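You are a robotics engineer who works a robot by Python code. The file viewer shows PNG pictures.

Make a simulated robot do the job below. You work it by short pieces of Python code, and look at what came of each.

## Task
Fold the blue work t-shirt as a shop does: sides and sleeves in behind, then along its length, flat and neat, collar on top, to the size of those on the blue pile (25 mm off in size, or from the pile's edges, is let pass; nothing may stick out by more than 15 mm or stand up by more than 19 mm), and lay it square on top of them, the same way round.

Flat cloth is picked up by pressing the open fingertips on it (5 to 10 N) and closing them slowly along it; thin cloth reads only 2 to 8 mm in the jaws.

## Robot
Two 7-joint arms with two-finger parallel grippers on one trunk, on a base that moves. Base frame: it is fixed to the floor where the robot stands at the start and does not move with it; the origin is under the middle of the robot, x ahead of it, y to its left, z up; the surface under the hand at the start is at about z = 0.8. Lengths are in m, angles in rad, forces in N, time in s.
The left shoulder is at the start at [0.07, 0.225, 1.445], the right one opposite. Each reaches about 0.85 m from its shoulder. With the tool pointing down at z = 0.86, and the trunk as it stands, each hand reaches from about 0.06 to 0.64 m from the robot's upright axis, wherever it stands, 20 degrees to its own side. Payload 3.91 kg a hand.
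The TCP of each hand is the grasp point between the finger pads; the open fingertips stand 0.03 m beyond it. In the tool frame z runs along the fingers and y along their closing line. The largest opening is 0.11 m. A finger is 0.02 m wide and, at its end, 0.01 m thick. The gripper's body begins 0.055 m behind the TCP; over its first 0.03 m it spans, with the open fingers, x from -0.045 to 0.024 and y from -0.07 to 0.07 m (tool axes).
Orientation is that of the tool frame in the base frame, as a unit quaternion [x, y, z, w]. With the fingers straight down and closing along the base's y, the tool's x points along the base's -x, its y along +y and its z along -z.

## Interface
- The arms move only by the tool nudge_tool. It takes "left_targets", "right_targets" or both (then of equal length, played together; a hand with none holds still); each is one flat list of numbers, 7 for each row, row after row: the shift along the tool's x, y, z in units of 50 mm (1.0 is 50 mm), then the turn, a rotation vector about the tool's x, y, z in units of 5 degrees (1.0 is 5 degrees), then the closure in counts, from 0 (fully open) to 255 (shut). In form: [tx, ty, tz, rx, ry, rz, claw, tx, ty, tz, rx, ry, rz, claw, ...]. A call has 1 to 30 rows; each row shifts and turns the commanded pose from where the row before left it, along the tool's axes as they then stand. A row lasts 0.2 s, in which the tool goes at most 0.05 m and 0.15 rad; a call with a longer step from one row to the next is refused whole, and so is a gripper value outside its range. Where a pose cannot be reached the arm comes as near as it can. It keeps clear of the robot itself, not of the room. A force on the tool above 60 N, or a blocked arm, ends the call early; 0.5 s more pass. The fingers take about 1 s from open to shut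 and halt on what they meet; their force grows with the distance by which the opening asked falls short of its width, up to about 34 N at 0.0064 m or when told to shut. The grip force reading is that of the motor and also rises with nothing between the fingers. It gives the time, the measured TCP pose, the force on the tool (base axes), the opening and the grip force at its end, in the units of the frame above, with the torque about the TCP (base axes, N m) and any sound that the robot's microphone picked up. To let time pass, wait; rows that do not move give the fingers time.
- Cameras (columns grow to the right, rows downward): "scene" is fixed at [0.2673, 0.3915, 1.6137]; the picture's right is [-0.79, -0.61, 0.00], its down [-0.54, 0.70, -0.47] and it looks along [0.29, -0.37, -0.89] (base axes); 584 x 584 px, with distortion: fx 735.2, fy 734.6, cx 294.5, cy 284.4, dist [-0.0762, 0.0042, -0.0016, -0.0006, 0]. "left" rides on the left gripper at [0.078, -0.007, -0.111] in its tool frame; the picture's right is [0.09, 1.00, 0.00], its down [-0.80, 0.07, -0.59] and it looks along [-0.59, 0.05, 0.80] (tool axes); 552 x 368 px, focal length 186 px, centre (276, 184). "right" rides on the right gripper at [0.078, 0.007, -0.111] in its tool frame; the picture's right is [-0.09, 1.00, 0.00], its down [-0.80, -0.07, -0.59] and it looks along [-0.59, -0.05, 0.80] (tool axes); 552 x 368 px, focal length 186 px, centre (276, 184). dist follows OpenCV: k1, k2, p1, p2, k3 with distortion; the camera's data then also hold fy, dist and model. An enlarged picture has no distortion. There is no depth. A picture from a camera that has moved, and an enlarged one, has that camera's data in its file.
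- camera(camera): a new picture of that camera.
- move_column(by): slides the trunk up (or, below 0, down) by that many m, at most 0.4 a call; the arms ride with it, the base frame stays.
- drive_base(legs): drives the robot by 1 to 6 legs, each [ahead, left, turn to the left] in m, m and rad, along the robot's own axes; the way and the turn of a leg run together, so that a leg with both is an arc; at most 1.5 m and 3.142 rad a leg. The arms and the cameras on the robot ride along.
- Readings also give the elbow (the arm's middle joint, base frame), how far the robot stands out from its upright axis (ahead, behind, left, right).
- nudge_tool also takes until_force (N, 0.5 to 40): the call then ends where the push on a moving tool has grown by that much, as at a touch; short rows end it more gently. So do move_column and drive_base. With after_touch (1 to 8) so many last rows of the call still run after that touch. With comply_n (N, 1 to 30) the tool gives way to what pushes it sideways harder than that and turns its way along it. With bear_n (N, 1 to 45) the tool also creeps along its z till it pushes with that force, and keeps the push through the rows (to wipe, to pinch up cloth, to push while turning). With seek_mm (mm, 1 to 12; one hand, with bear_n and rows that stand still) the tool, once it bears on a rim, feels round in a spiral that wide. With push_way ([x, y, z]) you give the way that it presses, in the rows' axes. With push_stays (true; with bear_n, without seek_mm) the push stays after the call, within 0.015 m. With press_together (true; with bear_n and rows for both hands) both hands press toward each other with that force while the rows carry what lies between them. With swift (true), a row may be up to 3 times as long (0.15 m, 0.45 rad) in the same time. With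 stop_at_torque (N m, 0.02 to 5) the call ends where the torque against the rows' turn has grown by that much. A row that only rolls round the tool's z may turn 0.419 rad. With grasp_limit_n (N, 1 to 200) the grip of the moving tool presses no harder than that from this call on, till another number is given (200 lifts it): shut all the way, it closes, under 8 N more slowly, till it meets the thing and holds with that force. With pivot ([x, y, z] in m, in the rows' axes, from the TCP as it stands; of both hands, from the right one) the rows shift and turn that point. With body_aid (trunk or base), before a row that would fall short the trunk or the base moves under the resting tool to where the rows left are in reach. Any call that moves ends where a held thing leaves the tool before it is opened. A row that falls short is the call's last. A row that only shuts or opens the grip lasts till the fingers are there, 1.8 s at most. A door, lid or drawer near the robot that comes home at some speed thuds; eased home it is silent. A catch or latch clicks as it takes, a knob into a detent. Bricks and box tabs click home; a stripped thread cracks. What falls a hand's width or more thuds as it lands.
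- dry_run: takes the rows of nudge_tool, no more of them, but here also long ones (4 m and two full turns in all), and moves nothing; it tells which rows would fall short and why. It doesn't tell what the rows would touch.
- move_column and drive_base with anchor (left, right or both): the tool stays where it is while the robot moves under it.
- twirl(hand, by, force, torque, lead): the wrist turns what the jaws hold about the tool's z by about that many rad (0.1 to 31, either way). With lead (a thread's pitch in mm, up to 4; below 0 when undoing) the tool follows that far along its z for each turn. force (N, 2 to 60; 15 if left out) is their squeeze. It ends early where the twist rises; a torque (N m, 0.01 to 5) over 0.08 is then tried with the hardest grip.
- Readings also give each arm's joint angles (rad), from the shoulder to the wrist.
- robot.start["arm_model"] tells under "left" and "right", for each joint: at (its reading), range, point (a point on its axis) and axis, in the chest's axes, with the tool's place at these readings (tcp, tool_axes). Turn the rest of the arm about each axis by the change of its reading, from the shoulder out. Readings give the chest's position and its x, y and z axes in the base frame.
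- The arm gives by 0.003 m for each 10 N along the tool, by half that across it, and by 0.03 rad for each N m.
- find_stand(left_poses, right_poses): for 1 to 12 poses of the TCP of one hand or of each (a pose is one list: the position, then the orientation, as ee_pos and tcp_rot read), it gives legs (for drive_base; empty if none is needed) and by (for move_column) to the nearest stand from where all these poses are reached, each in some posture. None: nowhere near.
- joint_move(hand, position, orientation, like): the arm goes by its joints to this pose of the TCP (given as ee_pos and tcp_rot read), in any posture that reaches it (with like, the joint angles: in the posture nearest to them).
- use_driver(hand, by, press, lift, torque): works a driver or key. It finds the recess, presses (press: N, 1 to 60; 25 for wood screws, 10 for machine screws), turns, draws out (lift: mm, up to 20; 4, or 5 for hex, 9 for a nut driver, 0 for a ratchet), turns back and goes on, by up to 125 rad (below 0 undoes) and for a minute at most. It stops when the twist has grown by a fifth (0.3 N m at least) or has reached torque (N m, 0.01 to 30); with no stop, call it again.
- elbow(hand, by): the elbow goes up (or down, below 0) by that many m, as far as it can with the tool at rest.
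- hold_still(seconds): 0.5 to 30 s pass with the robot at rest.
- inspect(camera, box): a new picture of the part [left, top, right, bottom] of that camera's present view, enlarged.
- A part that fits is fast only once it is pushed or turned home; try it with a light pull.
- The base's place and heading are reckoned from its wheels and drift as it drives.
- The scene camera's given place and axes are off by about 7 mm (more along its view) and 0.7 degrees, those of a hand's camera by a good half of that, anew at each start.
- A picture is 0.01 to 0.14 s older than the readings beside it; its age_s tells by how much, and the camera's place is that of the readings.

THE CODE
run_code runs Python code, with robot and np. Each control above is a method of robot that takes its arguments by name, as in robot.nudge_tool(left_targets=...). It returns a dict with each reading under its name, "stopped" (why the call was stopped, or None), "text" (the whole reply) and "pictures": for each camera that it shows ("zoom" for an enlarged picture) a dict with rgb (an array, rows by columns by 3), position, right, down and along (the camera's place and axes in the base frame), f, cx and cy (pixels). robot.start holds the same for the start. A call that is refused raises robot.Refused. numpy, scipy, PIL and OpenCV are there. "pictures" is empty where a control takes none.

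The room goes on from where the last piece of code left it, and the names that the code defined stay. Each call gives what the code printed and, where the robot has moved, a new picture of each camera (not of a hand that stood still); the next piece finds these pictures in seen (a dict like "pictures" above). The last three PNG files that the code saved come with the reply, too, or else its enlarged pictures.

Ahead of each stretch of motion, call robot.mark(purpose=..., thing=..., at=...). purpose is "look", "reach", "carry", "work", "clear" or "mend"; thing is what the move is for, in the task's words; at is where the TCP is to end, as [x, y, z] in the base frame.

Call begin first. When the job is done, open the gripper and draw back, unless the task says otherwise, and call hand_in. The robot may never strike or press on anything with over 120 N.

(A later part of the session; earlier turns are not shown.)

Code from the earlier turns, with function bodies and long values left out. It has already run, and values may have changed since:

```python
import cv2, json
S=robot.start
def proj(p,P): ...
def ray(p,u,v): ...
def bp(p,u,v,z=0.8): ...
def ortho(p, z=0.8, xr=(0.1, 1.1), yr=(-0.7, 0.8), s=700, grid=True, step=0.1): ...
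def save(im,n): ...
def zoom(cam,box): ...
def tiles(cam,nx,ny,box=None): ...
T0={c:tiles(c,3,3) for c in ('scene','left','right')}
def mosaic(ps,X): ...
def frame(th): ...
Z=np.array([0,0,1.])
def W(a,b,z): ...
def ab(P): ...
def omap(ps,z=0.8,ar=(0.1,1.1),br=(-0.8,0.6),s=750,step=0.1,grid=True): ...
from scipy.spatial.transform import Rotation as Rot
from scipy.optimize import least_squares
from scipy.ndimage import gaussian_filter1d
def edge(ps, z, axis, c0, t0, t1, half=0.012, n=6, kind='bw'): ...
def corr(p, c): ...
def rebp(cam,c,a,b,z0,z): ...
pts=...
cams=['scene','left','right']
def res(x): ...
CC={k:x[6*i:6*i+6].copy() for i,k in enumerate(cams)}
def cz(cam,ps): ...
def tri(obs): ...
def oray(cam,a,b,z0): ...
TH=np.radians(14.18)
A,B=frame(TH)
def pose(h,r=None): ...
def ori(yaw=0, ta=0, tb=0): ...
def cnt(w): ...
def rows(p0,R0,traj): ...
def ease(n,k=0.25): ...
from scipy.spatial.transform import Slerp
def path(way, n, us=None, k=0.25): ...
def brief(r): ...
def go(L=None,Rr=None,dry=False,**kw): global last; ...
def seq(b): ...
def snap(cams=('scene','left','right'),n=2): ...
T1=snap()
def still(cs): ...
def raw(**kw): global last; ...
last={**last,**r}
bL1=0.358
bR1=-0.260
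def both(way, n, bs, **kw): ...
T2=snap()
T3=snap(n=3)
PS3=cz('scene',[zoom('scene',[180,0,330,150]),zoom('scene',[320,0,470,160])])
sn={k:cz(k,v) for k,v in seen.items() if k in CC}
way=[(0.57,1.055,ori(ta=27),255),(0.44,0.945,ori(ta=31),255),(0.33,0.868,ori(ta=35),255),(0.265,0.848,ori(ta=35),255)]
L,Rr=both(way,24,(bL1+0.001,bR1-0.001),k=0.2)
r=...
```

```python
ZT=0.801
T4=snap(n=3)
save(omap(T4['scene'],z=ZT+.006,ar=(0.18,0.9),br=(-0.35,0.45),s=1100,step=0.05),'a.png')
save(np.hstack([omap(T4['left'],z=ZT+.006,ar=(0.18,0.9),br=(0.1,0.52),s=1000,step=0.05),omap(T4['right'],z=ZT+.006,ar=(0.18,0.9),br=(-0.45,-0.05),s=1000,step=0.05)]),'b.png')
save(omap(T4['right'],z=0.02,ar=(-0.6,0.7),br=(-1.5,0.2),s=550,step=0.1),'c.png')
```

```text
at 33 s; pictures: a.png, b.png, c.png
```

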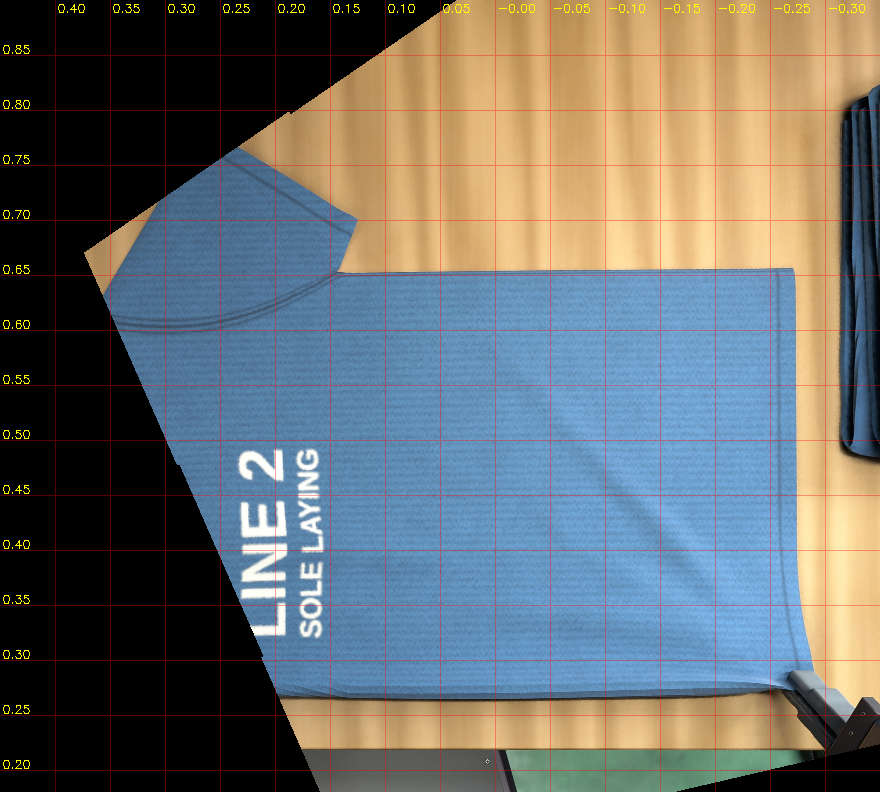

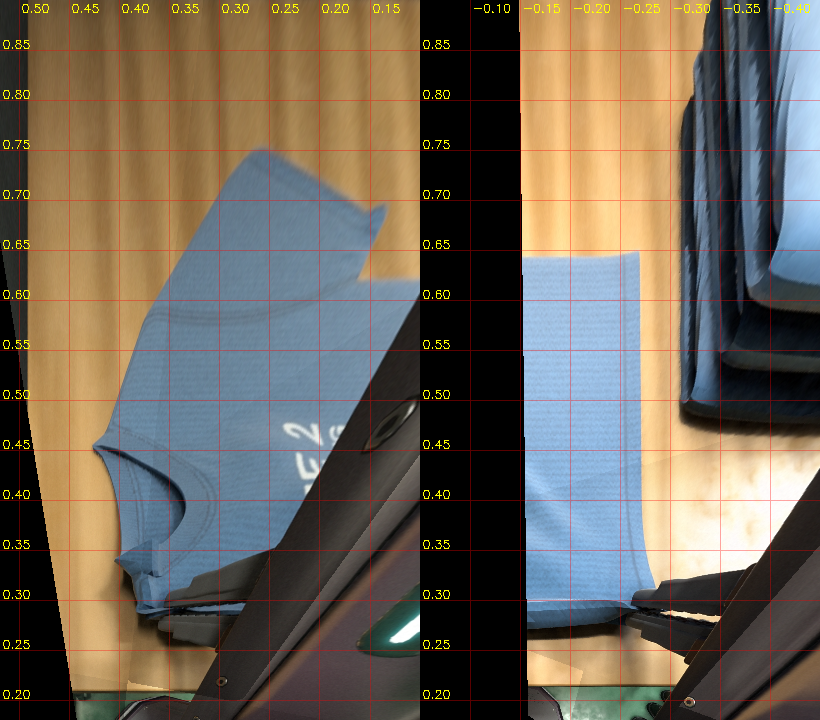

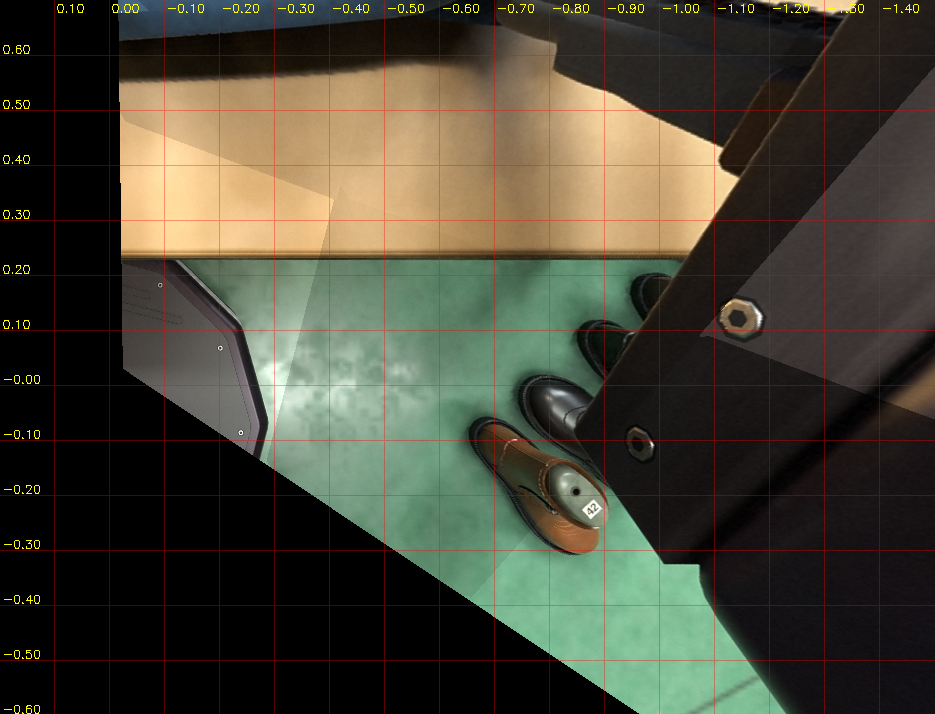

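```python
def PQ(p,R): return [float(v) for v in np.r_[p,R.as_quat()]]
for tl in (-15,-25,-35):
    ps=lambda b:[PQ(W(0.551,b,0.832),ori()),PQ(W(0.285,b,1.075),ori()),PQ(W(0.42,b,0.98),ori(ta=tl/2)),PQ(W(0.55,b,0.848),ori(ta=tl)),PQ(W(0.565,b,0.89),ori(ta=tl))]
    print(tl,robot.find_stand(left_poses=ps(0.36),right_poses=ps(-0.252))['text'])
# own arm model
AM=S['arm_model']
def fk(h,q,full=False):
    m=AM[h]; R=np.eye(3); t=np.zeros(3); pts=[]; axs=[]
    for i in range(7):
        ax=np.array(m['axis'][i]); ax=ax/np.linalg.norm(ax); p=np.array(m['point'][i])
        pts.append(R@p+t); axs.append(R@ax)
        Ri=Rot.from_rotvec(ax*(q[i]-m['at'][i])).as_matrix()
        t=R@(p-Ri@p)+t; R=R@Ri
    T=np.array(m['tool_axes']).T
    return (R@np.array(m['tcp'])+t,R@T)+((np.array(pts),np.array(axs)) if full else ())
for h in('left','right'):
    p,R=fk(h,last[h+'_joint angles']); Cx=np.array(last['chest axes']).T
    print(np.array(last['chest position'])+Cx@p,last[h+'_ee_pos'],np.degrees((Rot.from_matrix(Cx@R).inv()*pose(h)[1]).magnitude()))
```

```text
-15 legs: [[0.075, -0.075, 0.0]]
by: -0.4
-25 legs: [[0.15, 0.15, 0.0], [0.0, 0.0, 0.524]]
by: -0.4
-35 legs: None
by: None
[0.16592835 0.41156657 0.84920326] [0.1689, 0.4125, 0.8475] 0.34627416700396324
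[ 0.31749748 -0.18795518  0.8474154 ] [0.321, -0.1859, 0.8466] 0.2255651294789301
at 33 s; pictures: scene
```

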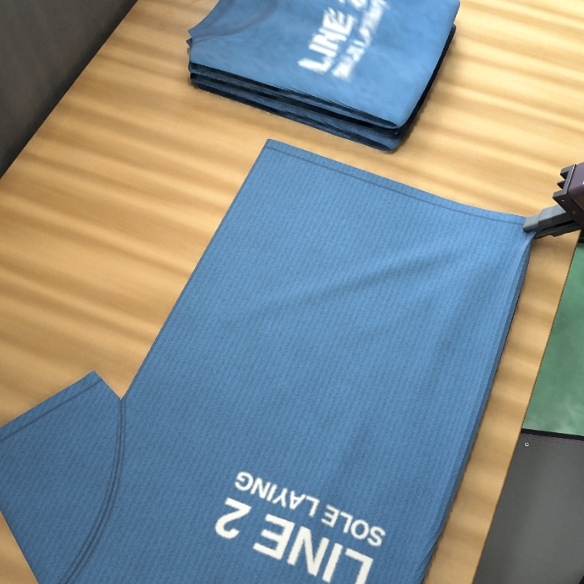

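```python
def fs(h,ps): 
    return robot.find_stand(**{h+'_poses':[PQ(*p) for p in ps]})['text'].replace('\n',' ')
for h,b in(('left',0.36),('right',-0.252)):
    for yaw in (0,180):
        print(h,yaw,'pinch',fs(h,[(W(0.551,b,0.832),ori(yaw))]),'| top',fs(h,[(W(0.285,b,1.075),ori(yaw))]),'| top20',fs(h,[(W(0.285,b,1.075),ori(yaw,ta=20))]))
        for tl in(-10,-20,-30): print('    ',tl,fs(h,[(W(0.55,b,0.848),ori(yaw,ta=tl))]))
```

```text
left 0 pinch legs: [] by: -0.2 | top legs: [] by: 0.0 | top20 legs: [] by: 0.0
     -10 legs: [] by: -0.2
     -20 legs: [[0.075, 0.075, 0.0]] by: -0.1
     -30 legs: [[0.075, 0.075, 0.0]] by: -0.2
left 180 pinch legs: [] by: -0.2 | top legs: [] by: 0.0 | top20 legs: [] by: 0.0
     -10 legs: [] by: -0.2
     -20 legs: [[0.075, 0.075, 0.0]] by: -0.1
     -30 legs: [[0.075, 0.075, 0.0]] by: -0.2
right 0 pinch legs: [[0.075, 0.0, 0.0]] by: -0.2 | top legs: [] by: 0.0 | top20 legs: [] by: 0.0
     -10 legs: [[0.15, 0.0, 0.0]] by: -0.1
     -20 legs: [[0.225, 0.0, 0.0]] by: -0.1
     -30 legs: [[0.15, 0.075, 0.0], [0.0, 0.0, 0.262]] by: -0.1
right 180 pinch legs: [[0.075, 0.0, 0.0]] by: -0.2 | top legs: [] by: 0.0 | top20 legs: [] by: 0.0
     -10 legs: [[0.15, 0.0, 0.0]] by: -0.1
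     -20 legs: [[0.15, 0.0, 0.0]] by: -0.2
     -30 legs: [[0.15, 0.075, 0.0]] by: -0.2
at 33 s; pictures: scene
```

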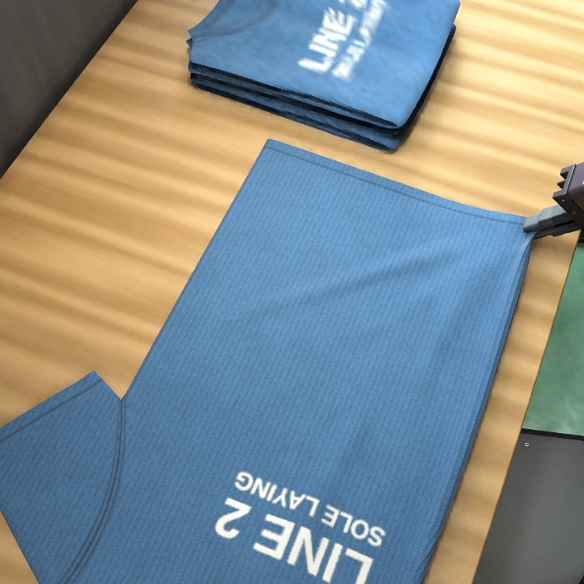

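```python
def chest_pose(a,b,hd,dz):
    # hd: heading relative to table normal, deg
    R=Rot.from_rotvec(Z*(TH+np.radians(hd))).as_matrix()
    return W(a,b,1.4445+dz)+R@np.array([0.007,0.003,0]),R
def ik(h,p,Q,q0,ch,it=60):
    o,Rc=ch; pt=Rc.T@(p-o); Rt=Rc.T@Q.as_matrix(); q=np.array(q0,float); rg=np.array(AM[h]['range'])
    for i in range(it):
        t,R,pts,axs=fk(h,q,True)
        e=np.r_[pt-t,0.3*Rot.from_matrix(Rt@R.T).as_rotvec()]
        if np.linalg.norm(e)<2e-4: break
        J=np.vstack([np.cross(axs,t-pts).T,0.3*axs.T])
        w=np.clip(np.minimum(q-rg[:,0],rg[:,1]-q)/0.4,0.05,1)
        dq=w*(J.T@np.linalg.solve((J*w)@J.T+1e-4*np.eye(6),e)); dq*=min(1,0.2/np.abs(dq).max())
        q=np.clip(q+dq,rg[:,0]+.02,rg[:,1]-.02)
    return q,np.linalg.norm(e),ab(o+Rc@pts[3])
def simpath(h,poses,ch,q0=None,show=True):
    q=np.array(q0 if q0 is not None else last[h+'_joint angles']); o,Rc=ch
    t,R=fk(h,q); p0=o+Rc@t; Q0=Rot.from_matrix(Rc@R); out=[]
    for p,Q in poses:
        sl=Slerp([0,1],Rot.concatenate([Q0,Q])); em=0
        for s in np.linspace(0,1,7)[1:]:
            q,e,el=ik(h,p0+(p-p0)*s,sl(s),q,ch); em=max(em,e)
        p0,Q0=p,Q; out.append((q,em,el))
        if show: print('  ',h,np.round(ab(p),2),'q',np.round(q,2),'err %.3f'%em,'elbow',np.round(el,2))
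    return out
for st in((0,0,-14.18,-0.2),(0.07,0.04,0,-0.12),(0.09,0.04,0,-0.15)):
    print(st)
    for h,b in(('left',0.36),('right',-0.252)):
        simpath(h,[(W(0.551,b,0.88),ori()),(W(0.551,b,0.832),ori()),(W(0.285,b,1.075),ori()),(W(0.55,b,0.848),ori(ta=-25)),(W(0.57,b,0.89),ori(ta=-25))],chest_pose(*st))
```

```text
(0, 0, -14.18, -0.2)
   left [0.55 0.36 0.88] q [ 1.06  1.28 -1.26  1.41 -1.38 -0.11  0.35] err 0.000 elbow [0.29 0.45 1.2 ]
   left [0.55 0.36 0.83] q [ 0.97  1.22 -1.26  1.34 -1.27 -0.13  0.31] err 0.000 elbow [0.29 0.44 1.18]
   left [0.28 0.36 1.08] q [ 1.07  2.37 -0.88  2.49 -1.45  0.46  0.57] err 0.021 elbow [0.01 0.46 1.35]
   left [0.55 0.36 0.85] q [-1.13  2.55 -0.06  1.17 -0.39  1.03  1.  ] err 0.091 elbow [0.39 0.31 1.33]
   left [0.57 0.36 0.89] q [-1.13  2.55 -0.06  1.12 -0.49  1.12  0.92] err 0.085 elbow [0.39 0.31 1.33]
   right [ 0.55 -0.25  0.88] q [ 0.58 -0.1  -0.26  1.21  0.24 -1.81  1.36] err 0.000 elbow [ 0.2  -0.25  1.01]
   right [ 0.55 -0.25  0.83] q [ 0.55 -0.12 -0.24  1.11  0.23 -1.68  1.35] err 0.000 elbow [ 0.19 -0.24  1.  ]
   right [ 0.28 -0.25  1.08] q [ 0.34 -0.06 -0.18  2.49  0.   -1.99  1.51] err 0.303 elbow [ 0.14 -0.24  0.97]
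   right [ 0.55 -0.25  0.85] q [ 1.   -0.18 -0.13  0.39  0.01 -1.83  1.54] err 0.240 elbow [ 0.28 -0.24  1.1 ]
   right [ 0.57 -0.25  0.89] q [ 1.21 -0.21 -0.09  0.12  0.   -1.78  1.55] err 0.000 elbow [ 0.3  -0.24  1.16]
(0.07, 0.04, 0, -0.12)
   left [0.55 0.36 0.88] q [ 1.05  0.93 -1.41  1.42 -1.26 -0.26  0.43] err 0.000 elbow [0.31 0.49 1.23]
   left [0.55 0.36 0.83] q [ 0.98  0.86 -1.44  1.31 -1.15 -0.27  0.36] err 0.000 elbow [0.32 0.48 1.21]
   left [0.28 0.36 1.08] q [ 1.15  1.92 -1.13  2.49 -1.45  0.11  0.82] err 0.096 elbow [0.07 0.55 1.37]
   left [0.55 0.36 0.85] q [ 1.28  0.39 -2.08  0.66 -1.4   0.44  0.26] err 0.000 elbow [0.41 0.36 1.24]
   left [0.57 0.36 0.89] q [ 1.38  0.37 -2.18  0.66 -1.44  0.55  0.25] err 0.000 elbow [0.42 0.36 1.26]
   right [ 0.55 -0.25  0.88] q [ 0.12  0.    0.2   1.62 -0.14 -1.74  1.5 ] err 0.000 elbow [ 0.2  -0.19  1.03]
   right [ 0.55 -0.25  0.83] q [ 0.11  0.02  0.19  1.49 -0.13 -1.61  1.51] err 0.000 elbow [ 0.2  -0.19  1.03]
   right [ 0.28 -0.25  1.08] q [-0.63 -0.26  0.35  2.49  0.01 -1.99  1.13] err 0.127 elbow [-0.01 -0.11  1.08]
   right [ 0.55 -0.25  0.85] q [ 0.39  0.09  0.08  1.13 -0.   -1.96  1.45] err 0.087 elbow [ 0.27 -0.21  1.06]
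   right [ 0.57 -0.25  0.89] q [ 0.46  0.09  0.07  1.15  0.   -1.99  1.45] err 0.023 elbow [ 0.29 -0.21  1.07]
(0.09, 0.04, 0, -0.15)
   left [0.55 0.36 0.88] q [ 1.07  1.01 -1.38  1.58 -1.32 -0.26  0.51] err 0.000 elbow [0.32 0.51 1.21]
   left [0.55 0.36 0.83] q [ 0.98  0.96 -1.4   1.47 -1.22 -0.29  0.43] err 0.000 elbow [0.32 0.5  1.19]
   left [0.28 0.36 1.08] q [ 1.18  2.12 -0.97  2.49 -1.45  0.32  0.76] err 0.137 elbow [0.03 0.53 1.36]
   left [0.55 0.36 0.85] q [ 1.54  0.49 -2.42  1.09 -1.14  0.61  0.58] err 0.039 elbow [0.43 0.4  1.27]
   left [0.57 0.36 0.89] q [ 1.63  0.47 -2.44  1.08 -1.22  0.68  0.53] err 0.000 elbow [0.44 0.39 1.3 ]
   right [ 0.55 -0.25  0.88] q [ 0.08 -0.02  0.23  1.76 -0.17 -1.83  1.51] err 0.000 elbow [ 0.21 -0.18  1.  ]
   right [ 0.55 -0.25  0.83] q [ 0.05 -0.01  0.22  1.65 -0.17 -1.7   1.52] err 0.000 elbow [ 0.2  -0.19  1.  ]
   right [ 0.28 -0.25  1.08] q [-0.85 -0.26  0.32  2.49  0.14 -1.99  1.04] err 0.211 elbow [-0.04 -0.11  1.09]
   right [ 0.55 -0.25  0.85] q [ 0.31  0.09  0.09  1.32  0.   -1.99  1.45] err 0.125 elbow [ 0.27 -0.21  1.02]
   right [ 0.57 -0.25  0.89] q [ 0.39  0.09  0.08  1.33  0.   -1.99  1.45] err 0.063 elbow [ 0.29 -0.21  1.03]
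at 33 s; pictures: none, as the robot has not moved
```

```python
robot.mark(purpose='clear',thing='blue work t-shirt, near fold',at=W(0.33,0.36,0.925).tolist())
out=[]
for h,b in(('left',0.36),('right',-0.255)):
    p,R=pose(h); zt=R.apply([0,0,1])
    tr=[(p,R,cnt(0.024))]
    tr+=path([(p,R,cnt(0.024)),(p-0.03*zt+0.004*Z,R,cnt(0.035)),(W(0.255,b,0.905),ori(ta=27),cnt(0.05)),(W(0.33,b,0.925),ori(ta=10),cnt(0.06))],10)
    out.append(tr)
r=go(*out,grasp_limit_n=200)
```

```text
t=37.0 stopped=None
 left: ab=[0.3307 0.3604 0.9244] z^=[ 0.17 -0.01 -0.99] x^=[ 0.    1.   -0.01] F=[-1.1 -2.1  0.3] w=0.0597 g=0.0 q=[0.492, 1.593, -1.635, 1.944, -0.278, -0.375, 0.335] elb=[0.2  0.49 1.43]
 right: ab=[ 0.3303 -0.2552  0.9256] z^=[ 0.18 -0.01 -0.98] x^=[ 0.  1. -0.] F=[ 0.6  0.3 -0.4] w=0.06 g=0.0 q=[-0.321, -0.005, -0.168, 1.831, 0.19, -1.333, 1.292] elb=[-0.06 -0.21  1.15]
at 37 s; pictures: scene, right, left
```

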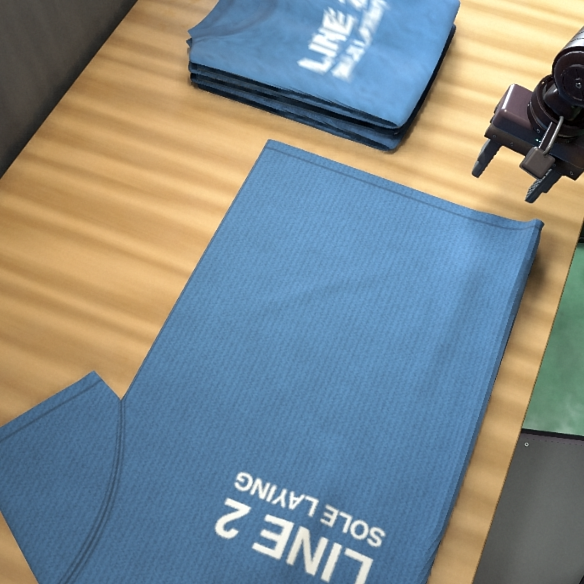

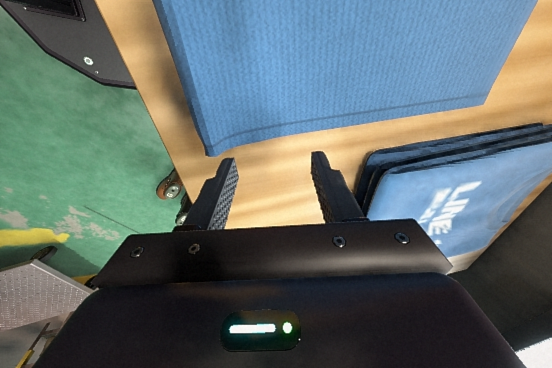

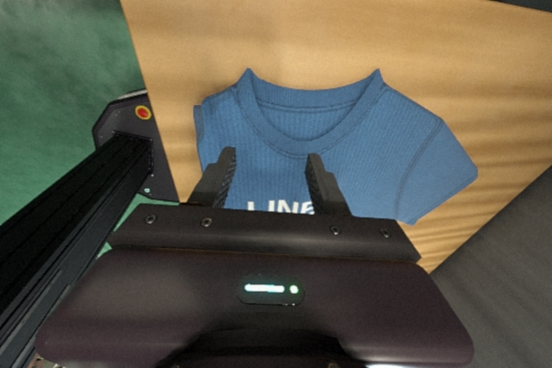

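```python
T5=snap(n=3)
save(omap(T5['scene'],z=ZT+.006,ar=(0.18,0.9),br=(-0.35,0.45),s=1100,step=0.05),'a.png')
save(np.hstack([omap(T5['left'],z=ZT+.006,ar=(0.18,0.9),br=(0.1,0.52),s=1000,step=0.05),omap(T5['right'],z=ZT+.006,ar=(0.18,0.9),br=(-0.45,-0.05),s=1000,step=0.05)]),'b.png')
za=zoom('left',[170,50,290,170]);zb=zoom('right',[160,80,280,180]); zc=zoom('scene',[460,190,570,300])
save(np.hstack([np.vstack([za['rgb'],zb['rgb']]),cv2.resize(zc['rgb'],(736,736))]),'c.png')
```

```text
at 37 s; pictures: a.png, b.png, c.png
```

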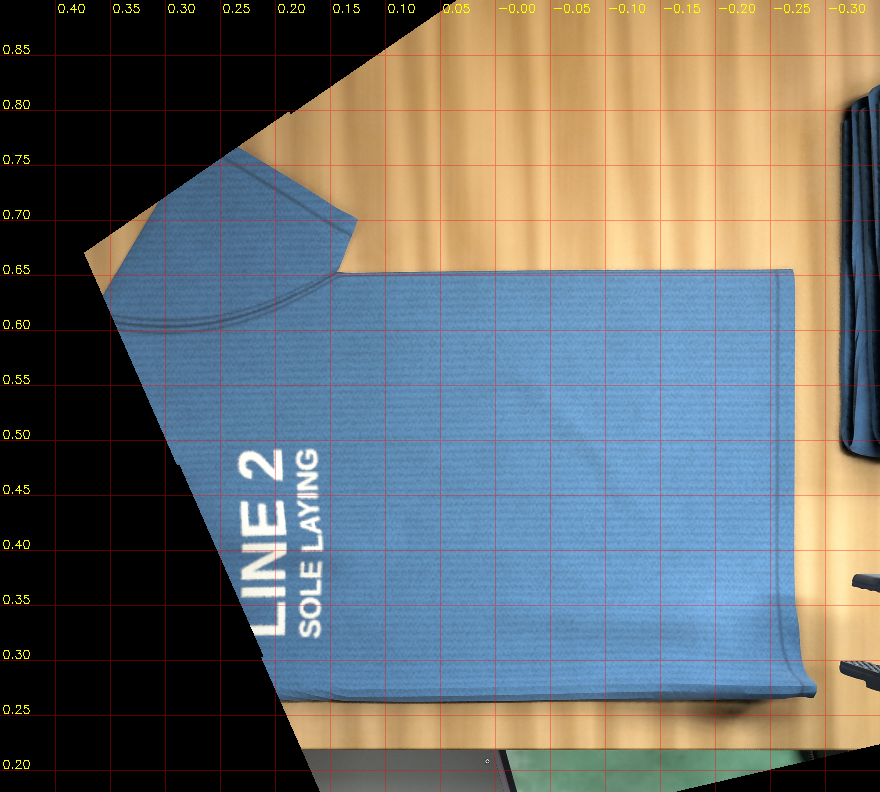

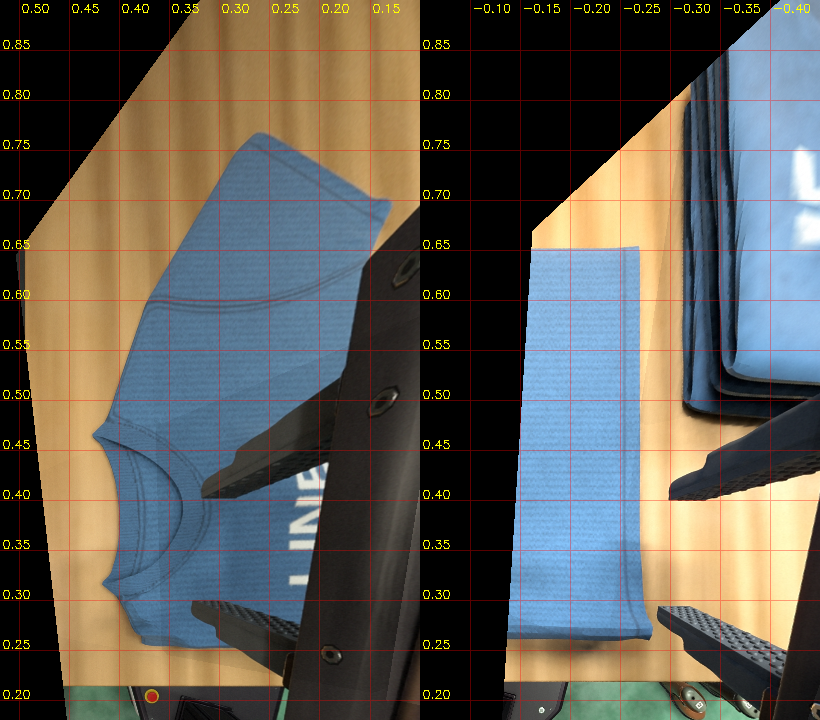

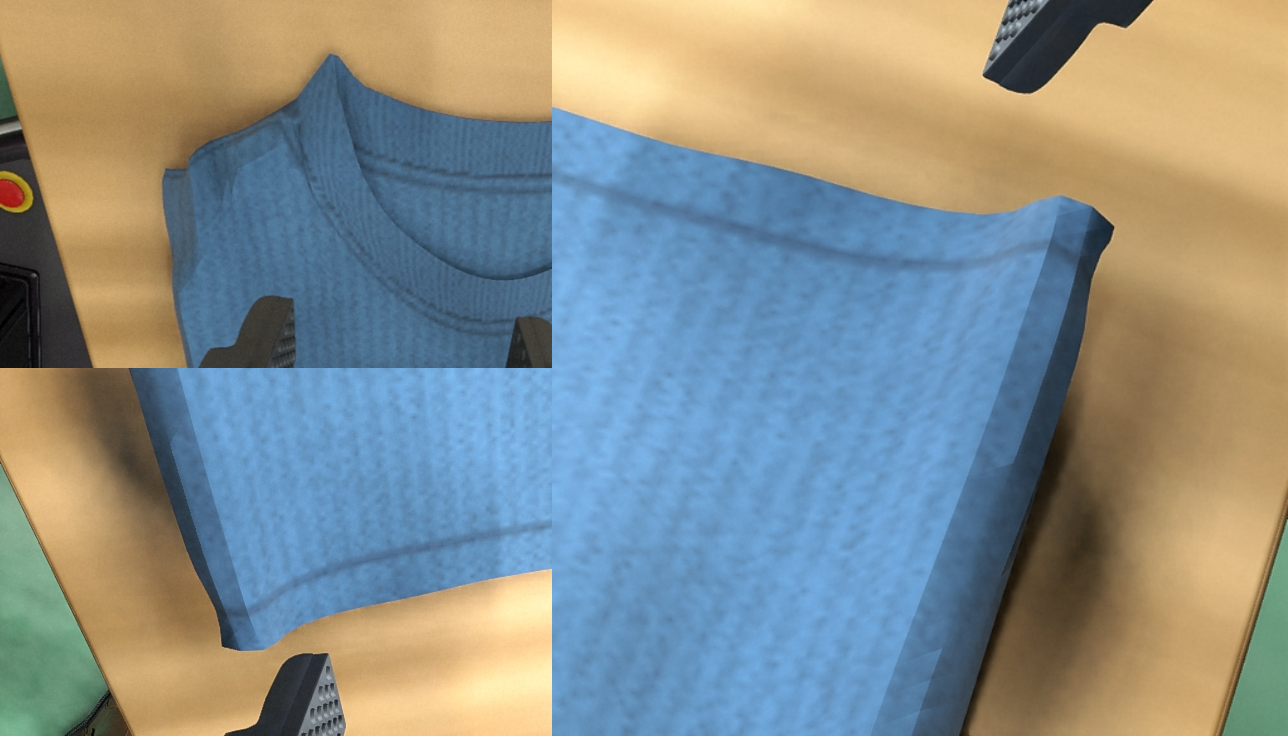

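```python
def uncorr(q,c):
    M2=np.stack([q['right'],q['down'],q['along']],1); M=M2@Rot.from_rotvec(c[3:]).as_matrix().T
    p=dict(q); p['position']=q['position']-M@c[:3]; p['right'],p['down'],p['along']=M.T; return p
RAW={0:T0}
for i,T in enumerate((T1,T2,T3,T4,T5),1): RAW[i]={c:[uncorr(p,CC[c]) for p in T[c]] for c in T}
def prof(ps,z,axis,c0,t,half):
    cs=c0+np.arange(-half,half,0.0002); ts=t+np.linspace(-0.003,0.003,7)
    C,Tt=np.meshgrid(cs,ts); a,b=(C,Tt) if axis==0 else (Tt,C)
    return cs,mosaic(ps,a[...,None]*A+b[...,None]*B+z*Z).astype(float).mean(0)
def iswood(c): return c[0]>90 and c[0]>c[2]*1.25 and c[0]>c[1]*1.02
def isblue(c): return c[2]>90 and c[2]>c[0]*1.25
def find(ps,z,axis,c0,ts,woodside,other,half=0.025):
    out=[]
    for t in ts:
        cs,im=prof(ps,z,axis,c0,t,half)
        if im.sum(1).min()<8: continue
        g=gaussian_filter1d(im[:,0],3,order=1)*woodside; i=g[25:-25].argmax()+25
        w=im[i+20*woodside]; o=im[i-20*woodside]
        ok={'blue':isblue(o),'green':o[1]>o[0]*1.1 and o[1]>40,'wall':25<o[0]<110 and abs(o[0]-o[2])<22}[other]
        if iswood(w) and ok and g[i]>1.2: out.append((cs[i],t) if axis==0 else (t,cs[i]))
    return out
OBS=[]
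def addobs(i,cam,name,z,pl):
    q=corr(RAW[i][cam][0],CC[cam])
    for a,b in pl:
        d=W(a,b,z)-q['position']; loc=np.array([d@q['right'],d@q['down'],d@q['along']])
        OBS.append((i,cam,name,loc/np.linalg.norm(loc)))
for i in RAW:
  for cam in cams:
    if cam=='scene' and i not in(0,3,5): continue
    ps=cz(cam,RAW[i][cam]); n0=len(OBS)
    addobs(i,cam,'tnear',0.8,find(ps,0.8,0,0.217,np.arange(-0.6,0.48,0.03),1,'green'))
    addobs(i,cam,'tfar',0.8,find(ps,0.8,0,0.966,np.arange(-0.7,0.48,0.04),-1,'wall',0.04))
    if i<=1:
        addobs(i,cam,'hem',0.803,find(ps,0.803,1,-0.282,np.arange(0.36,0.82,0.03),-1,'blue',0.015))
        addobs(i,cam,'side',0.803,find(ps,0.803,0,0.342,np.arange(-0.26,0.1,0.03),-1,'blue'))
        addobs(i,cam,'side2',0.803,find(ps,0.803,0,0.836,np.arange(-0.26,0.14,0.02),1,'blue'))
    if i>=4:
        addobs(i,cam,'hemB',0.803,find(ps,0.803,1,-0.272,np.arange(0.42,0.65,0.03),-1,'blue',0.015))
        addobs(i,cam,'side2B',0.803,find(ps,0.803,0,0.648,np.arange(-0.26,0.14,0.02),1,'blue',0.035))
    from collections import Counter
    print(i,cam,dict(Counter(o[2] for o in OBS[n0:])))
```

```text
0 scene {'tnear': 7, 'tfar': 8, 'hem': 15, 'side': 12, 'side2': 18}
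0 left {'tfar': 9, 'hem': 10}
0 right {'tnear': 3, 'tfar': 5, 'hem': 12, 'side': 8}
1 left {'tnear': 4, 'tfar': 5, 'side2': 5}
1 right {'tnear': 7, 'tfar': 2, 'hem': 12, 'side': 4}
2 left {'tnear': 3, 'tfar': 10}
2 right {'tnear': 6, 'tfar': 10}
3 scene {'tnear': 7, 'tfar': 8}
3 left {'tnear': 6, 'tfar': 10}
3 right {'tnear': 5, 'tfar': 15}
4 left {'tnear': 4, 'tfar': 3, 'side2B': 1}
4 right {'tnear': 7, 'hemB': 8, 'side2B': 6}
5 scene {'tnear': 7, 'tfar': 8, 'hemB': 8, 'side2B': 20}
5 left {'tnear': 3, 'tfar': 10}
5 right {'tnear': 4, 'tfar': 5, 'hemB': 8, 'side2B': 5}
at 37 s; pictures: none, as the robot has not moved
```

```python
lines2=['tnear','tfar','hem','side','side2','hemB','side2B']
def res2(x):
    C={k:x[6*i:6*i+6] for i,k in enumerate(cams)}; th,ths,thB,thB2,zc=x[18:23]; L=dict(zip(lines2,x[23:])); r=[]
    for k in cams:
        sp,sr=(0.005,0.007) if k=='scene' else (0.0025,0.0045)
        r+=list(C[k][:3]/sp)+list(C[k][3:]/sr)
    r.append((zc-0.804)/0.001)
    Q={(i,c):corr(RAW[i][c][0],C[c]) for i in RAW for c in cams}
    for i,cam,name,loc in OBS:
        q=Q[i,cam]; d=loc[0]*q['right']+loc[1]*q['down']+loc[2]*q['along']
        z=0.8 if name[0]=='t' else zc
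        s=(z-q['position'][2])/d[2]; P=q['position']+s*d
        a_,b_=frame({'t':th}.get(name[0],thB if name=='hemB' else thB2 if name=='side2B' else ths))
        n=b_ if name.startswith('hem') else a_
        sig=np.hypot(0.0008,0.002*s/abs(d[2]) if cam!='scene' else 0.0005)*1.5
        r.append((P@n-L[name])/sig)
    for n,dd in pts.items():
        Ps=[]
        for cam,(a,b) in dd.items():
            a0,b0=frame(np.radians(14.4)); P=a*a0+b*b0; Ps.append(rebp(cam,C[cam],P@A,P@B,0.8,zc)[:2])
        Ps=np.array(Ps); r+=list(((Ps-Ps.mean(0))/0.001).ravel())
    return np.array(r)
x0=np.r_[np.concatenate([CC[k] for k in cams]),TH,TH,TH,TH,0.804,0.218,0.966,-0.28,0.342,0.836,-0.272,0.653]
sol=least_squares(res2,x0,x_scale=0.01,loss='soft_l1'); x=sol.x
print(np.round(x[:18].reshape(3,6),4)); print(np.degrees(x[18:22]),x[22],dict(zip(lines2,x[23:].round(4))),sol.cost,len(sol.fun))
rr=sol.fun[19:19+len(OBS)]
for key in sorted({o[:3] for o in OBS}):
    v=[r_ for r_,o in zip(rr,OBS) if o[:3]==key]
    if abs(np.mean(v))>0.8: print(key,np.round(np.mean(v),1),len(v))
CC={k:x[6*i:6*i+6].copy() for i,k in enumerate(cams)}
T5={c:cz(c,RAW[5][c]) for c in cams}
save(np.hstack([omap(T5['left'],z=.806,ar=(0.18,0.8),br=(0.1,0.48),s=1200,step=0.05),omap(T5['scene'],z=.806,ar=(0.18,0.8),br=(-0.32,0.4),s=1200,step=0.05)]),'b.png')
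```

```text
[[-0.0043  0.002  -0.0071  0.0007 -0.0009  0.0002]
 [ 0.0056  0.0013 -0.0028  0.0009  0.0014  0.0007]
 [ 0.002  -0.0026  0.0041  0.007   0.0028 -0.0028]]
[14.24582867 14.31965387 14.30377455 14.66556275] 0.8033609800413999 {'tnear': np.float64(0.217), 'tfar': np.float64(0.97), 'hem': np.float64(-0.2811), 'side': np.float64(0.3419), 'side2': np.float64(0.8399), 'hemB': np.float64(-0.2722), 'side2B': np.float64(0.6556)} 23.235227953415322 380
(4, 'right', 'tnear') -1.3 7
at 37 s; pictures: b.png
```

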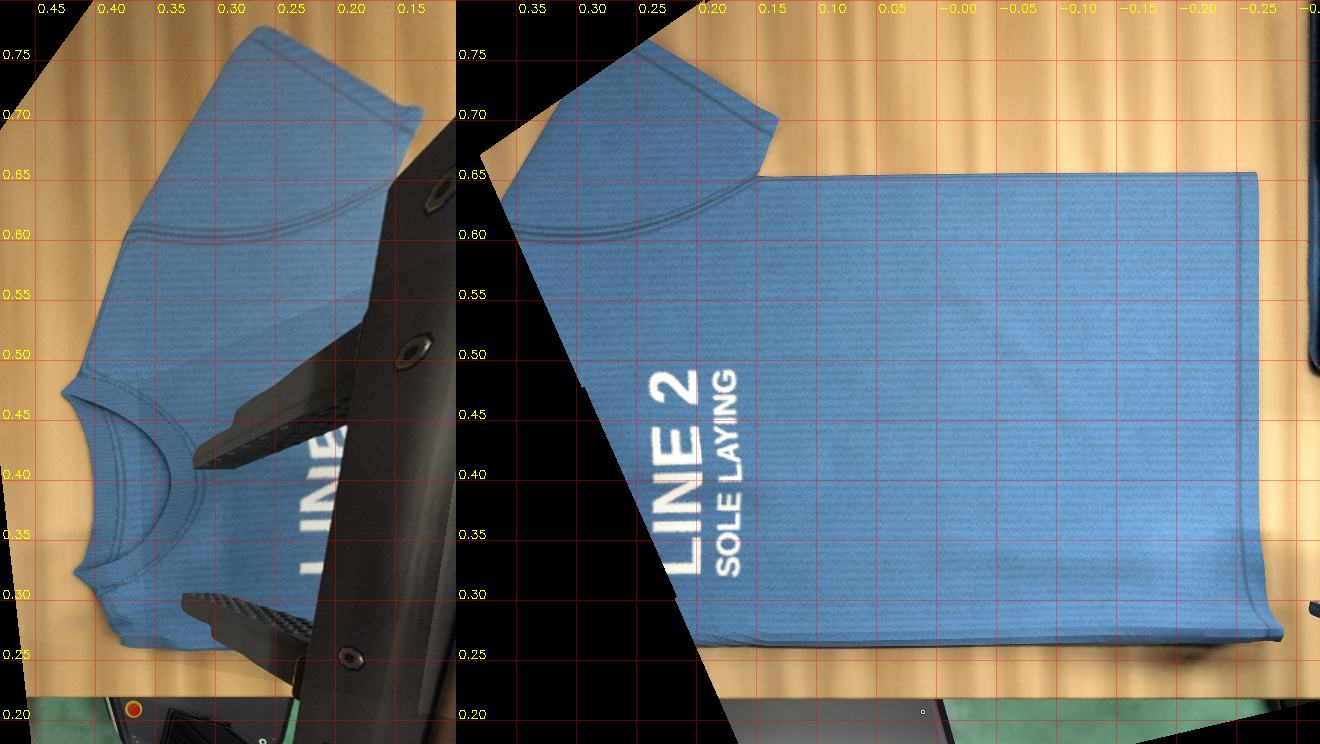

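```python
rngs=np.array(AM['left']['range'])
def marg(q): 
    m=np.minimum(q-rngs[:,0],rngs[:,1]-q); m[3]=min(m[3],q[3]-0.3); return m.min(),int(m.argmin())+1
for a0 in (0.0,0.025,0.05):
  for dz in (0,-0.05,-0.1):
    s=f'a={a0} dz={dz}: '
    for h,b in(('left',0.364),('right',-0.247)):
        o=simpath(h,[(W(0.55,b,0.88),ori()),(W(0.55,b,0.832),ori()),(W(0.4,b,0.97),ori(ta=0)),(W(0.27,b,1.07),ori(ta=0)),(W(0.42,b,0.97),ori(ta=-5)),(W(0.55,b,0.848),ori(ta=-12))],chest_pose(a0,0.058,0,dz),show=False)
        s+=h+' '+' '.join('%.3f/%.2f(j%d)'%(o[i][1],*marg(o[i][0])) for i in(1,3,5))+' | '
    print(s)
```

```text
a=0.0 dz=0: left 0.000/-0.14(j4) 0.000/0.17(j4) 0.004/-0.18(j4) | right 0.000/0.29(j4) 0.000/0.12(j4) 0.004/-0.18(j4) | 
a=0.0 dz=-0.05: left 0.000/0.28(j4) 0.000/0.07(j4) 0.003/-0.05(j4) | right 0.000/0.44(j2) 0.013/0.02(j4) 0.000/0.38(j4) | 
a=0.0 dz=-0.1: left 0.000/0.32(j5) 0.036/0.02(j4) 0.000/0.28(j3) | right 0.000/0.45(j2) 0.069/0.02(j4) 0.000/0.35(j6) | 
a=0.025 dz=0: left 0.000/0.16(j4) 0.000/0.10(j4) 0.020/-0.09(j4) | right 0.000/0.44(j2) 0.000/0.06(j4) 0.000/0.25(j4) | 
a=0.025 dz=-0.05: left 0.000/0.43(j5) 0.012/0.02(j4) 0.000/-0.13(j4) | right 0.000/0.43(j2) 0.026/0.02(j4) 0.000/0.46(j6) | 
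a=0.025 dz=-0.1: left 0.000/0.32(j5) 0.049/0.02(j4) 0.000/0.24(j5) | right 0.000/0.44(j2) 0.062/0.02(j4) 0.002/0.30(j6) | 
a=0.05 dz=0: left 0.000/0.42(j4) 0.000/0.04(j4) 0.000/-0.11(j4) | right 0.000/0.42(j2) 0.007/0.02(j4) 0.000/0.46(j4) | 
a=0.05 dz=-0.05: left 0.000/0.44(j5) 0.042/0.02(j4) 0.000/0.38(j5) | right 0.000/0.42(j2) 0.048/0.02(j4) 0.000/0.44(j6) | 
a=0.05 dz=-0.1: left 0.000/0.32(j5) 0.084/0.02(j4) 0.000/0.13(j5) | right 0.000/0.43(j2) 0.092/0.02(j4) 0.003/0.27(j6) |
at 37 s; pictures: none, as the robot has not moved
```

```python
def leg_to(a,b,hd):
    x,y,h=last['robot x, y, heading']; d=W(a,b,0)[:2]-np.array([x,y]); th=TH+np.radians(hd)-h
    c_,s_=np.cos(h+th/2),np.sin(h+th/2); v=np.array([c_*d[0]+s_*d[1],-s_*d[0]+c_*d[1]])/np.sinc(th/2/np.pi)
    return [float(v[0]),float(v[1]),float(th)]
robot.mark(purpose='reach',thing='blue work t-shirt, far fold line at shoulder and hem',at=W(0.546,0.364,0.832).tolist())
lg=leg_to(0.04,0.062,0); print(lg)
r=robot.drive_base(legs=[lg],anchor='both'); last={**last,**r}; brief(last)
x,y,h=last['robot x, y, heading']; print(ab([x,y,0]),np.degrees(h-TH),last['stands out'],last['chest position'])
def seq2(b,da): return [(W(0.55+da,b,0.88),ori(),140),(W(0.55+da,b,0.830),ori(),140),(W(0.42,b,0.97),ori(),255),(W(0.275,b,1.075),ori(),255),(W(0.42,b,0.97),ori(ta=-5),255),(W(0.548+da,b,0.845),ori(ta=-12),255),(W(0.548+da,b,0.845),ori(ta=-20),255)]
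r=go(seq2(0.364,-0.004),seq2(-0.247,0.004),dry=True)
```

```text
[0.0323062983715924, 0.06704129633470568, 0.24948768793279594]
t=38.8 stopped=None
 left: ab=[0.3294 0.359  0.925 ] z^=[ 0.17 -0.01 -0.98] x^=[ 0.    1.   -0.01] F=[-1.2  0.4  1.9] w=0.0597 g=0.1 q=[0.529, 1.48, -1.576, 1.986, -0.398, -0.49, 0.321] elb=[0.18 0.53 1.4 ]
 right: ab=[ 0.3293 -0.2565  0.9253] z^=[ 0.18 -0.   -0.98] x^=[-0.  1. -0.] F=[-0.3  1.1  0.3] w=0.06 g=0.0 q=[-0.45, -0.14, 0.11, 1.936, 0.086, -1.3, 1.185] elb=[-0.05 -0.15  1.17]
[0.01872432 0.02920291 0.        ] -7.419098017456287 [0.39, 0.26, 0.59, 0.29] [0.0146, 0.0313, 1.4447]
right hand would fall short: row 6, 7 (row 6: the arm is stretched; short by 0.013 m and 0.0 rad; the last pose is in reach with the trunk moved by -0.2 m; with body_aid the robot looks for a place from which the rows are in reach)
at 39 s; pictures: scene
```

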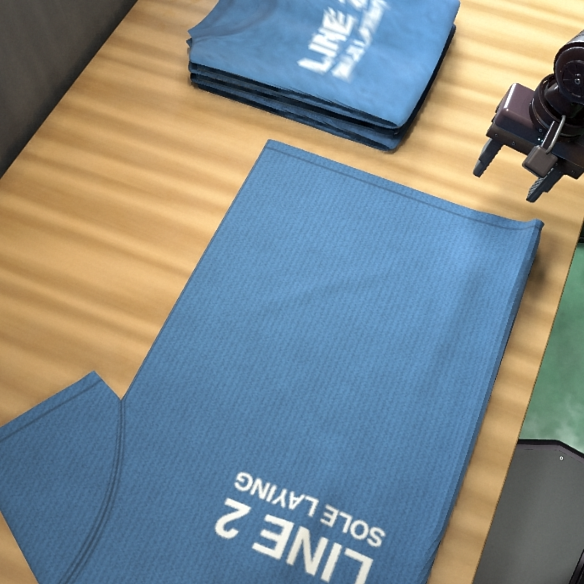

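```python
print(last['text'])
```

```text
time_s: 38.8
left_ee_pos: [0.2314, 0.4288, 0.925]
left_tcp_rot: [0.612, 0.786, 0.067, 0.056]
left_ft_force: [-1.3, 0.1, 1.9]
left_wrist_torque: [-0.39, 0.54, -0.1]
left_gripper_width: 0.0597
left_grip_force: 0.1
left_joint angles: [0.529, 1.48, -1.576, 1.986, -0.398, -0.49, 0.321]
left_elbow: [0.046, 0.559, 1.404]
right_ee_pos: [0.3821, -0.168, 0.9253]
right_tcp_rot: [0.611, 0.787, 0.07, 0.055]
right_ft_force: [-0.6, 1.0, 0.3]
right_wrist_torque: [-0.14, 0.0, -0.09]
right_gripper_width: 0.06
right_grip_force: 0.0
right_joint angles: [-0.45, -0.14, 0.11, 1.936, 0.086, -1.3, 1.185]
right_elbow: [-0.008, -0.159, 1.168]
trunk travel left (down, up): [-0.94, 0.0]
robot x, y, heading: [0.011, 0.0329, 0.118]
stands out: [0.39, 0.26, 0.59, 0.29]
chest position: [0.0146, 0.0313, 1.4447]
chest axes: [[0.9935, 0.1135, -0.0017], [-0.1135, 0.9935, -0.0008], [0.0016, 0.001, 1.0]]
cut short: leg 1
at 39 s; pictures: none, as the robot has not moved
```

```python
c=cnt(0.052)
aL2,aR2,bL2,bR2=0.546,0.554,0.364,-0.247
out=[]
for h,a,b in(('left',aL2,bL2),('right',aR2,bR2)):
    p,R=pose(h); out.append(path([(p,R,cnt(0.06)),(W(0.47,b,0.905),ori(ta=3),c),(W(a,b,0.865),ori(),c)],10))
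r=go(*out)
T6=snap()
save(np.hstack([omap(T6['left'],z=.804,ar=(0.2,0.8),br=(0.2,0.52),s=1200,step=0.05),omap(T6['right'],z=.804,ar=(0.2,0.8),br=(-0.4,-0.1),s=1200,step=0.05)]),'a.png')
for dz in(-0.12,-0.2):
    print(dz)
    for h,a,b in(('left',aL2,bL2),('right',aR2,bR2)):
        simpath(h,[(W(0.45,b,0.94),ori(ta=-10)),(W(a,b,0.845),ori(ta=-20)),(W(a,b,0.845),ori(ta=-30))],chest_pose(0.019,0.029,-7.4,dz))
```

```text
t=41.9 stopped=None
 left: ab=[0.5456 0.3636 0.8646] z^=[ 0. -0. -1.] x^=[ 0.  1. -0.] F=[-0.9 -1.5  0.2] w=0.0517 g=0.2 q=[0.84, 0.792, -1.421, 0.904, -0.949, -0.148, 0.155] elb=[0.31 0.41 1.3 ]
 right: ab=[ 0.5545 -0.2465  0.8648] z^=[ 0. -0. -1.] x^=[ 0.  1. -0.] F=[0.7 0.4 0.7] w=0.0521 g=0.1 q=[0.485, -0.065, 0.0, 0.764, 0.171, -1.239, 1.309] elb=[ 0.22 -0.21  1.19]
-0.12
   left [0.45 0.36 0.94] q [ 1.14  1.24 -1.45  1.69 -1.45 -0.07  0.56] err 0.000 elbow [0.26 0.5  1.28]
   left [0.55 0.36 0.84] q [ 1.17  0.56 -1.72  0.52 -1.45  0.17  0.1 ] err 0.000 elbow [0.38 0.35 1.22]
   left [0.55 0.36 0.84] q [ 1.29  0.33 -2.55  0.48 -1.16  1.05  0.37] err 0.072 elbow [0.39 0.27 1.21]
   right [ 0.45 -0.25  0.94] q [ 0.18  0.01 -0.04  1.7   0.   -1.99  1.47] err 0.027 elbow [ 0.14 -0.22  1.03]
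   right [ 0.55 -0.25  0.84] q [ 0.7  -0.02 -0.07  0.69  0.   -1.74  1.5 ] err 0.015 elbow [ 0.27 -0.22  1.11]
   right [ 0.55 -0.25  0.84] q [ 1.01 -0.04 -0.07  0.12  0.   -1.65  1.5 ] err 0.006 elbow [ 0.33 -0.22  1.18]
-0.2
   left [0.45 0.36 0.94] q [ 1.94  1.26 -2.17  1.83 -1.45  0.16  0.66] err 0.000 elbow [0.26 0.51 1.27]
   left [0.55 0.36 0.84] q [ 1.52  0.71 -2.14  0.98 -1.38  0.43  0.36] err 0.000 elbow [0.38 0.39 1.22]
   left [0.55 0.36 0.84] q [ 1.46  0.4  -2.55  0.59 -1.45  0.94  0.17] err 0.006 elbow [0.41 0.31 1.2 ]
   right [ 0.45 -0.25  0.94] q [ 0.29  0.01 -0.03  1.83  0.   -1.99  1.47] err 0.109 elbow [ 0.17 -0.22  0.96]
   right [ 0.55 -0.25  0.84] q [ 0.65 -0.02 -0.06  0.98  0.   -1.99  1.5 ] err 0.094 elbow [ 0.26 -0.22  1.02]
   right [ 0.55 -0.25  0.84] q [ 0.81 -0.02 -0.07  0.69 -0.   -1.99  1.5 ] err 0.014 elbow [ 0.29 -0.22  1.05]
at 42 s; pictures: scene, right, left, a.png
```

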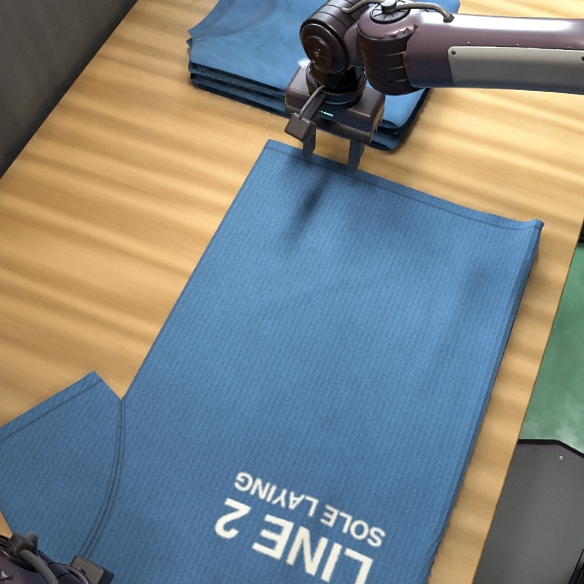

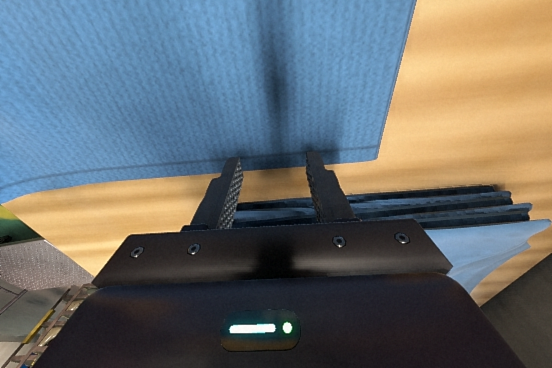

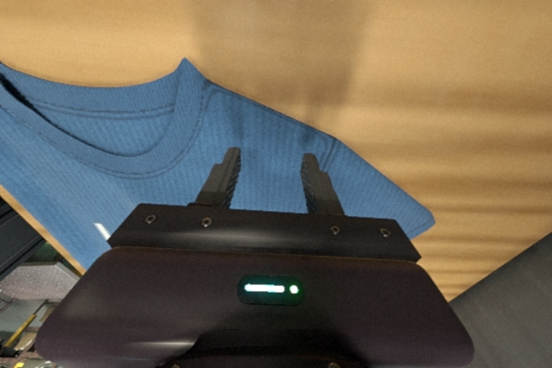

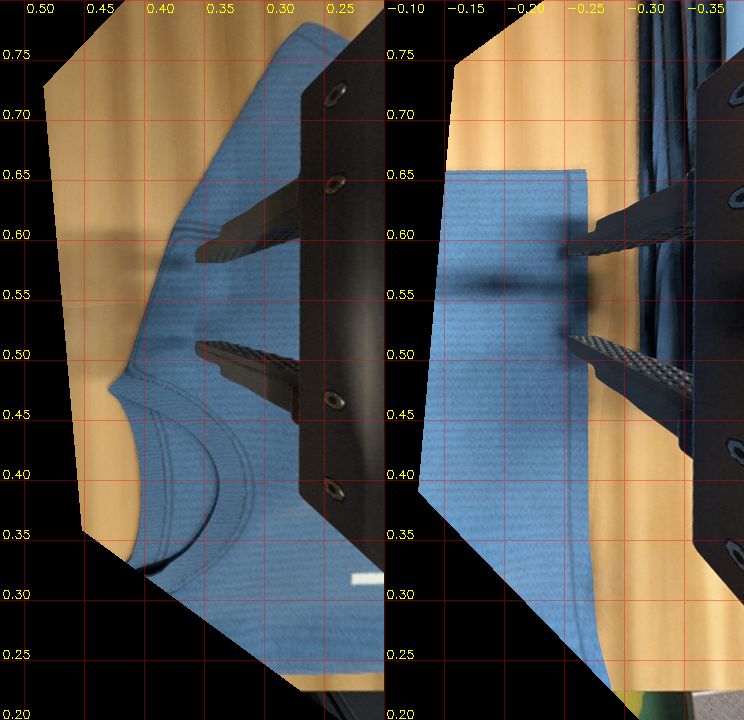

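```python
out=[]
for h,a,b in(('left',0.548,0.365),('right',0.555,-0.247)):
    p,R=pose(h); out.append(path([(p,R,c),(W(a,b,0.835),ori(),c)],4))
r=go(*out)
r=raw(left_targets=still([c]*7),right_targets=still([c]*7),bear_n=7)
def closing(w0,shift,sgn=-1,wend=0.012,step=0.004):
    ws=list(np.linspace(w0,wend,int(round((w0-wend)/step))+1)[1:])+[0.0]; o=[]; wp=w0
    for w in ws:
        dw=wp-max(w,0.004); wp=max(w,0.004)
        o+=[0,sgn*shift*dw/2/0.05,0,0,0,0,cnt(w)]
    return [float(v) for v in o]+still([255]*3)
if min(r['left_ft_force'][2],r['right_ft_force'][2])>4.5:
    r=raw(left_targets=closing(0.052,1),right_targets=closing(0.052,1),bear_n=7)
```

```text
t=43.9 stopped=None
 left: ab=[0.5486 0.3658 0.8352] z^=[-0. -0. -1.] x^=[-0.  1. -0.] F=[-0.3 -1.3  0.3] w=0.0517 g=0.0 q=[0.82, 0.686, -1.438, 0.712, -0.901, -0.093, 0.093] elb=[0.32 0.39 1.28]
 right: ab=[ 0.5543 -0.2469  0.8347] z^=[-0.  0. -1.] x^=[-0.  1.  0.] F=[0.1 1.1 0.6] w=0.0521 g=0.0 q=[0.572, -0.065, 0.021, 0.539, 0.143, -1.107, 1.323] elb=[ 0.24 -0.21  1.2 ]
t=45.6 stopped=None
 left: ab=[0.5488 0.3654 0.8322] z^=[-0. -0. -1.] x^=[-0.01  1.   -0.  ] F=[-0.2 -2.   9.5] w=0.0517 g=0.0 q=[0.822, 0.663, -1.442, 0.672, -0.895, -0.08, 0.08] elb=[0.32 0.38 1.28]
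 right: ab=[ 0.5553 -0.2472  0.8321] z^=[ 0.  0. -1.] x^=[-0.  1.  0.] F=[0.  0.8 7.6] w=0.0521 g=0.1 q=[0.604, -0.063, 0.024, 0.478, 0.138, -1.075, 1.328] elb=[ 0.25 -0.21  1.21]
t=48.6 stopped=None
 left: ab=[0.5257 0.365  0.8325] z^=[ 0.  0. -1.] x^=[-0.  1.  0.] F=[ 2.8 -2.8  6.7] w=0.0042 g=10.3 q=[0.773, 0.761, -1.422, 0.852, -0.876, -0.14, 0.134] elb=[0.31 0.41 1.28]
 right: ab=[ 0.5325 -0.2473  0.8322] z^=[ 0.  0. -1.] x^=[-0.  1.  0.] F=[1.2 0.9 6.9] w=0.0042 g=11.0 q=[0.456, -0.066, 0.019, 0.707, 0.166, -1.155, 1.297] elb=[ 0.21 -0.21  1.18]
at 49 s; pictures: scene, right, left
```

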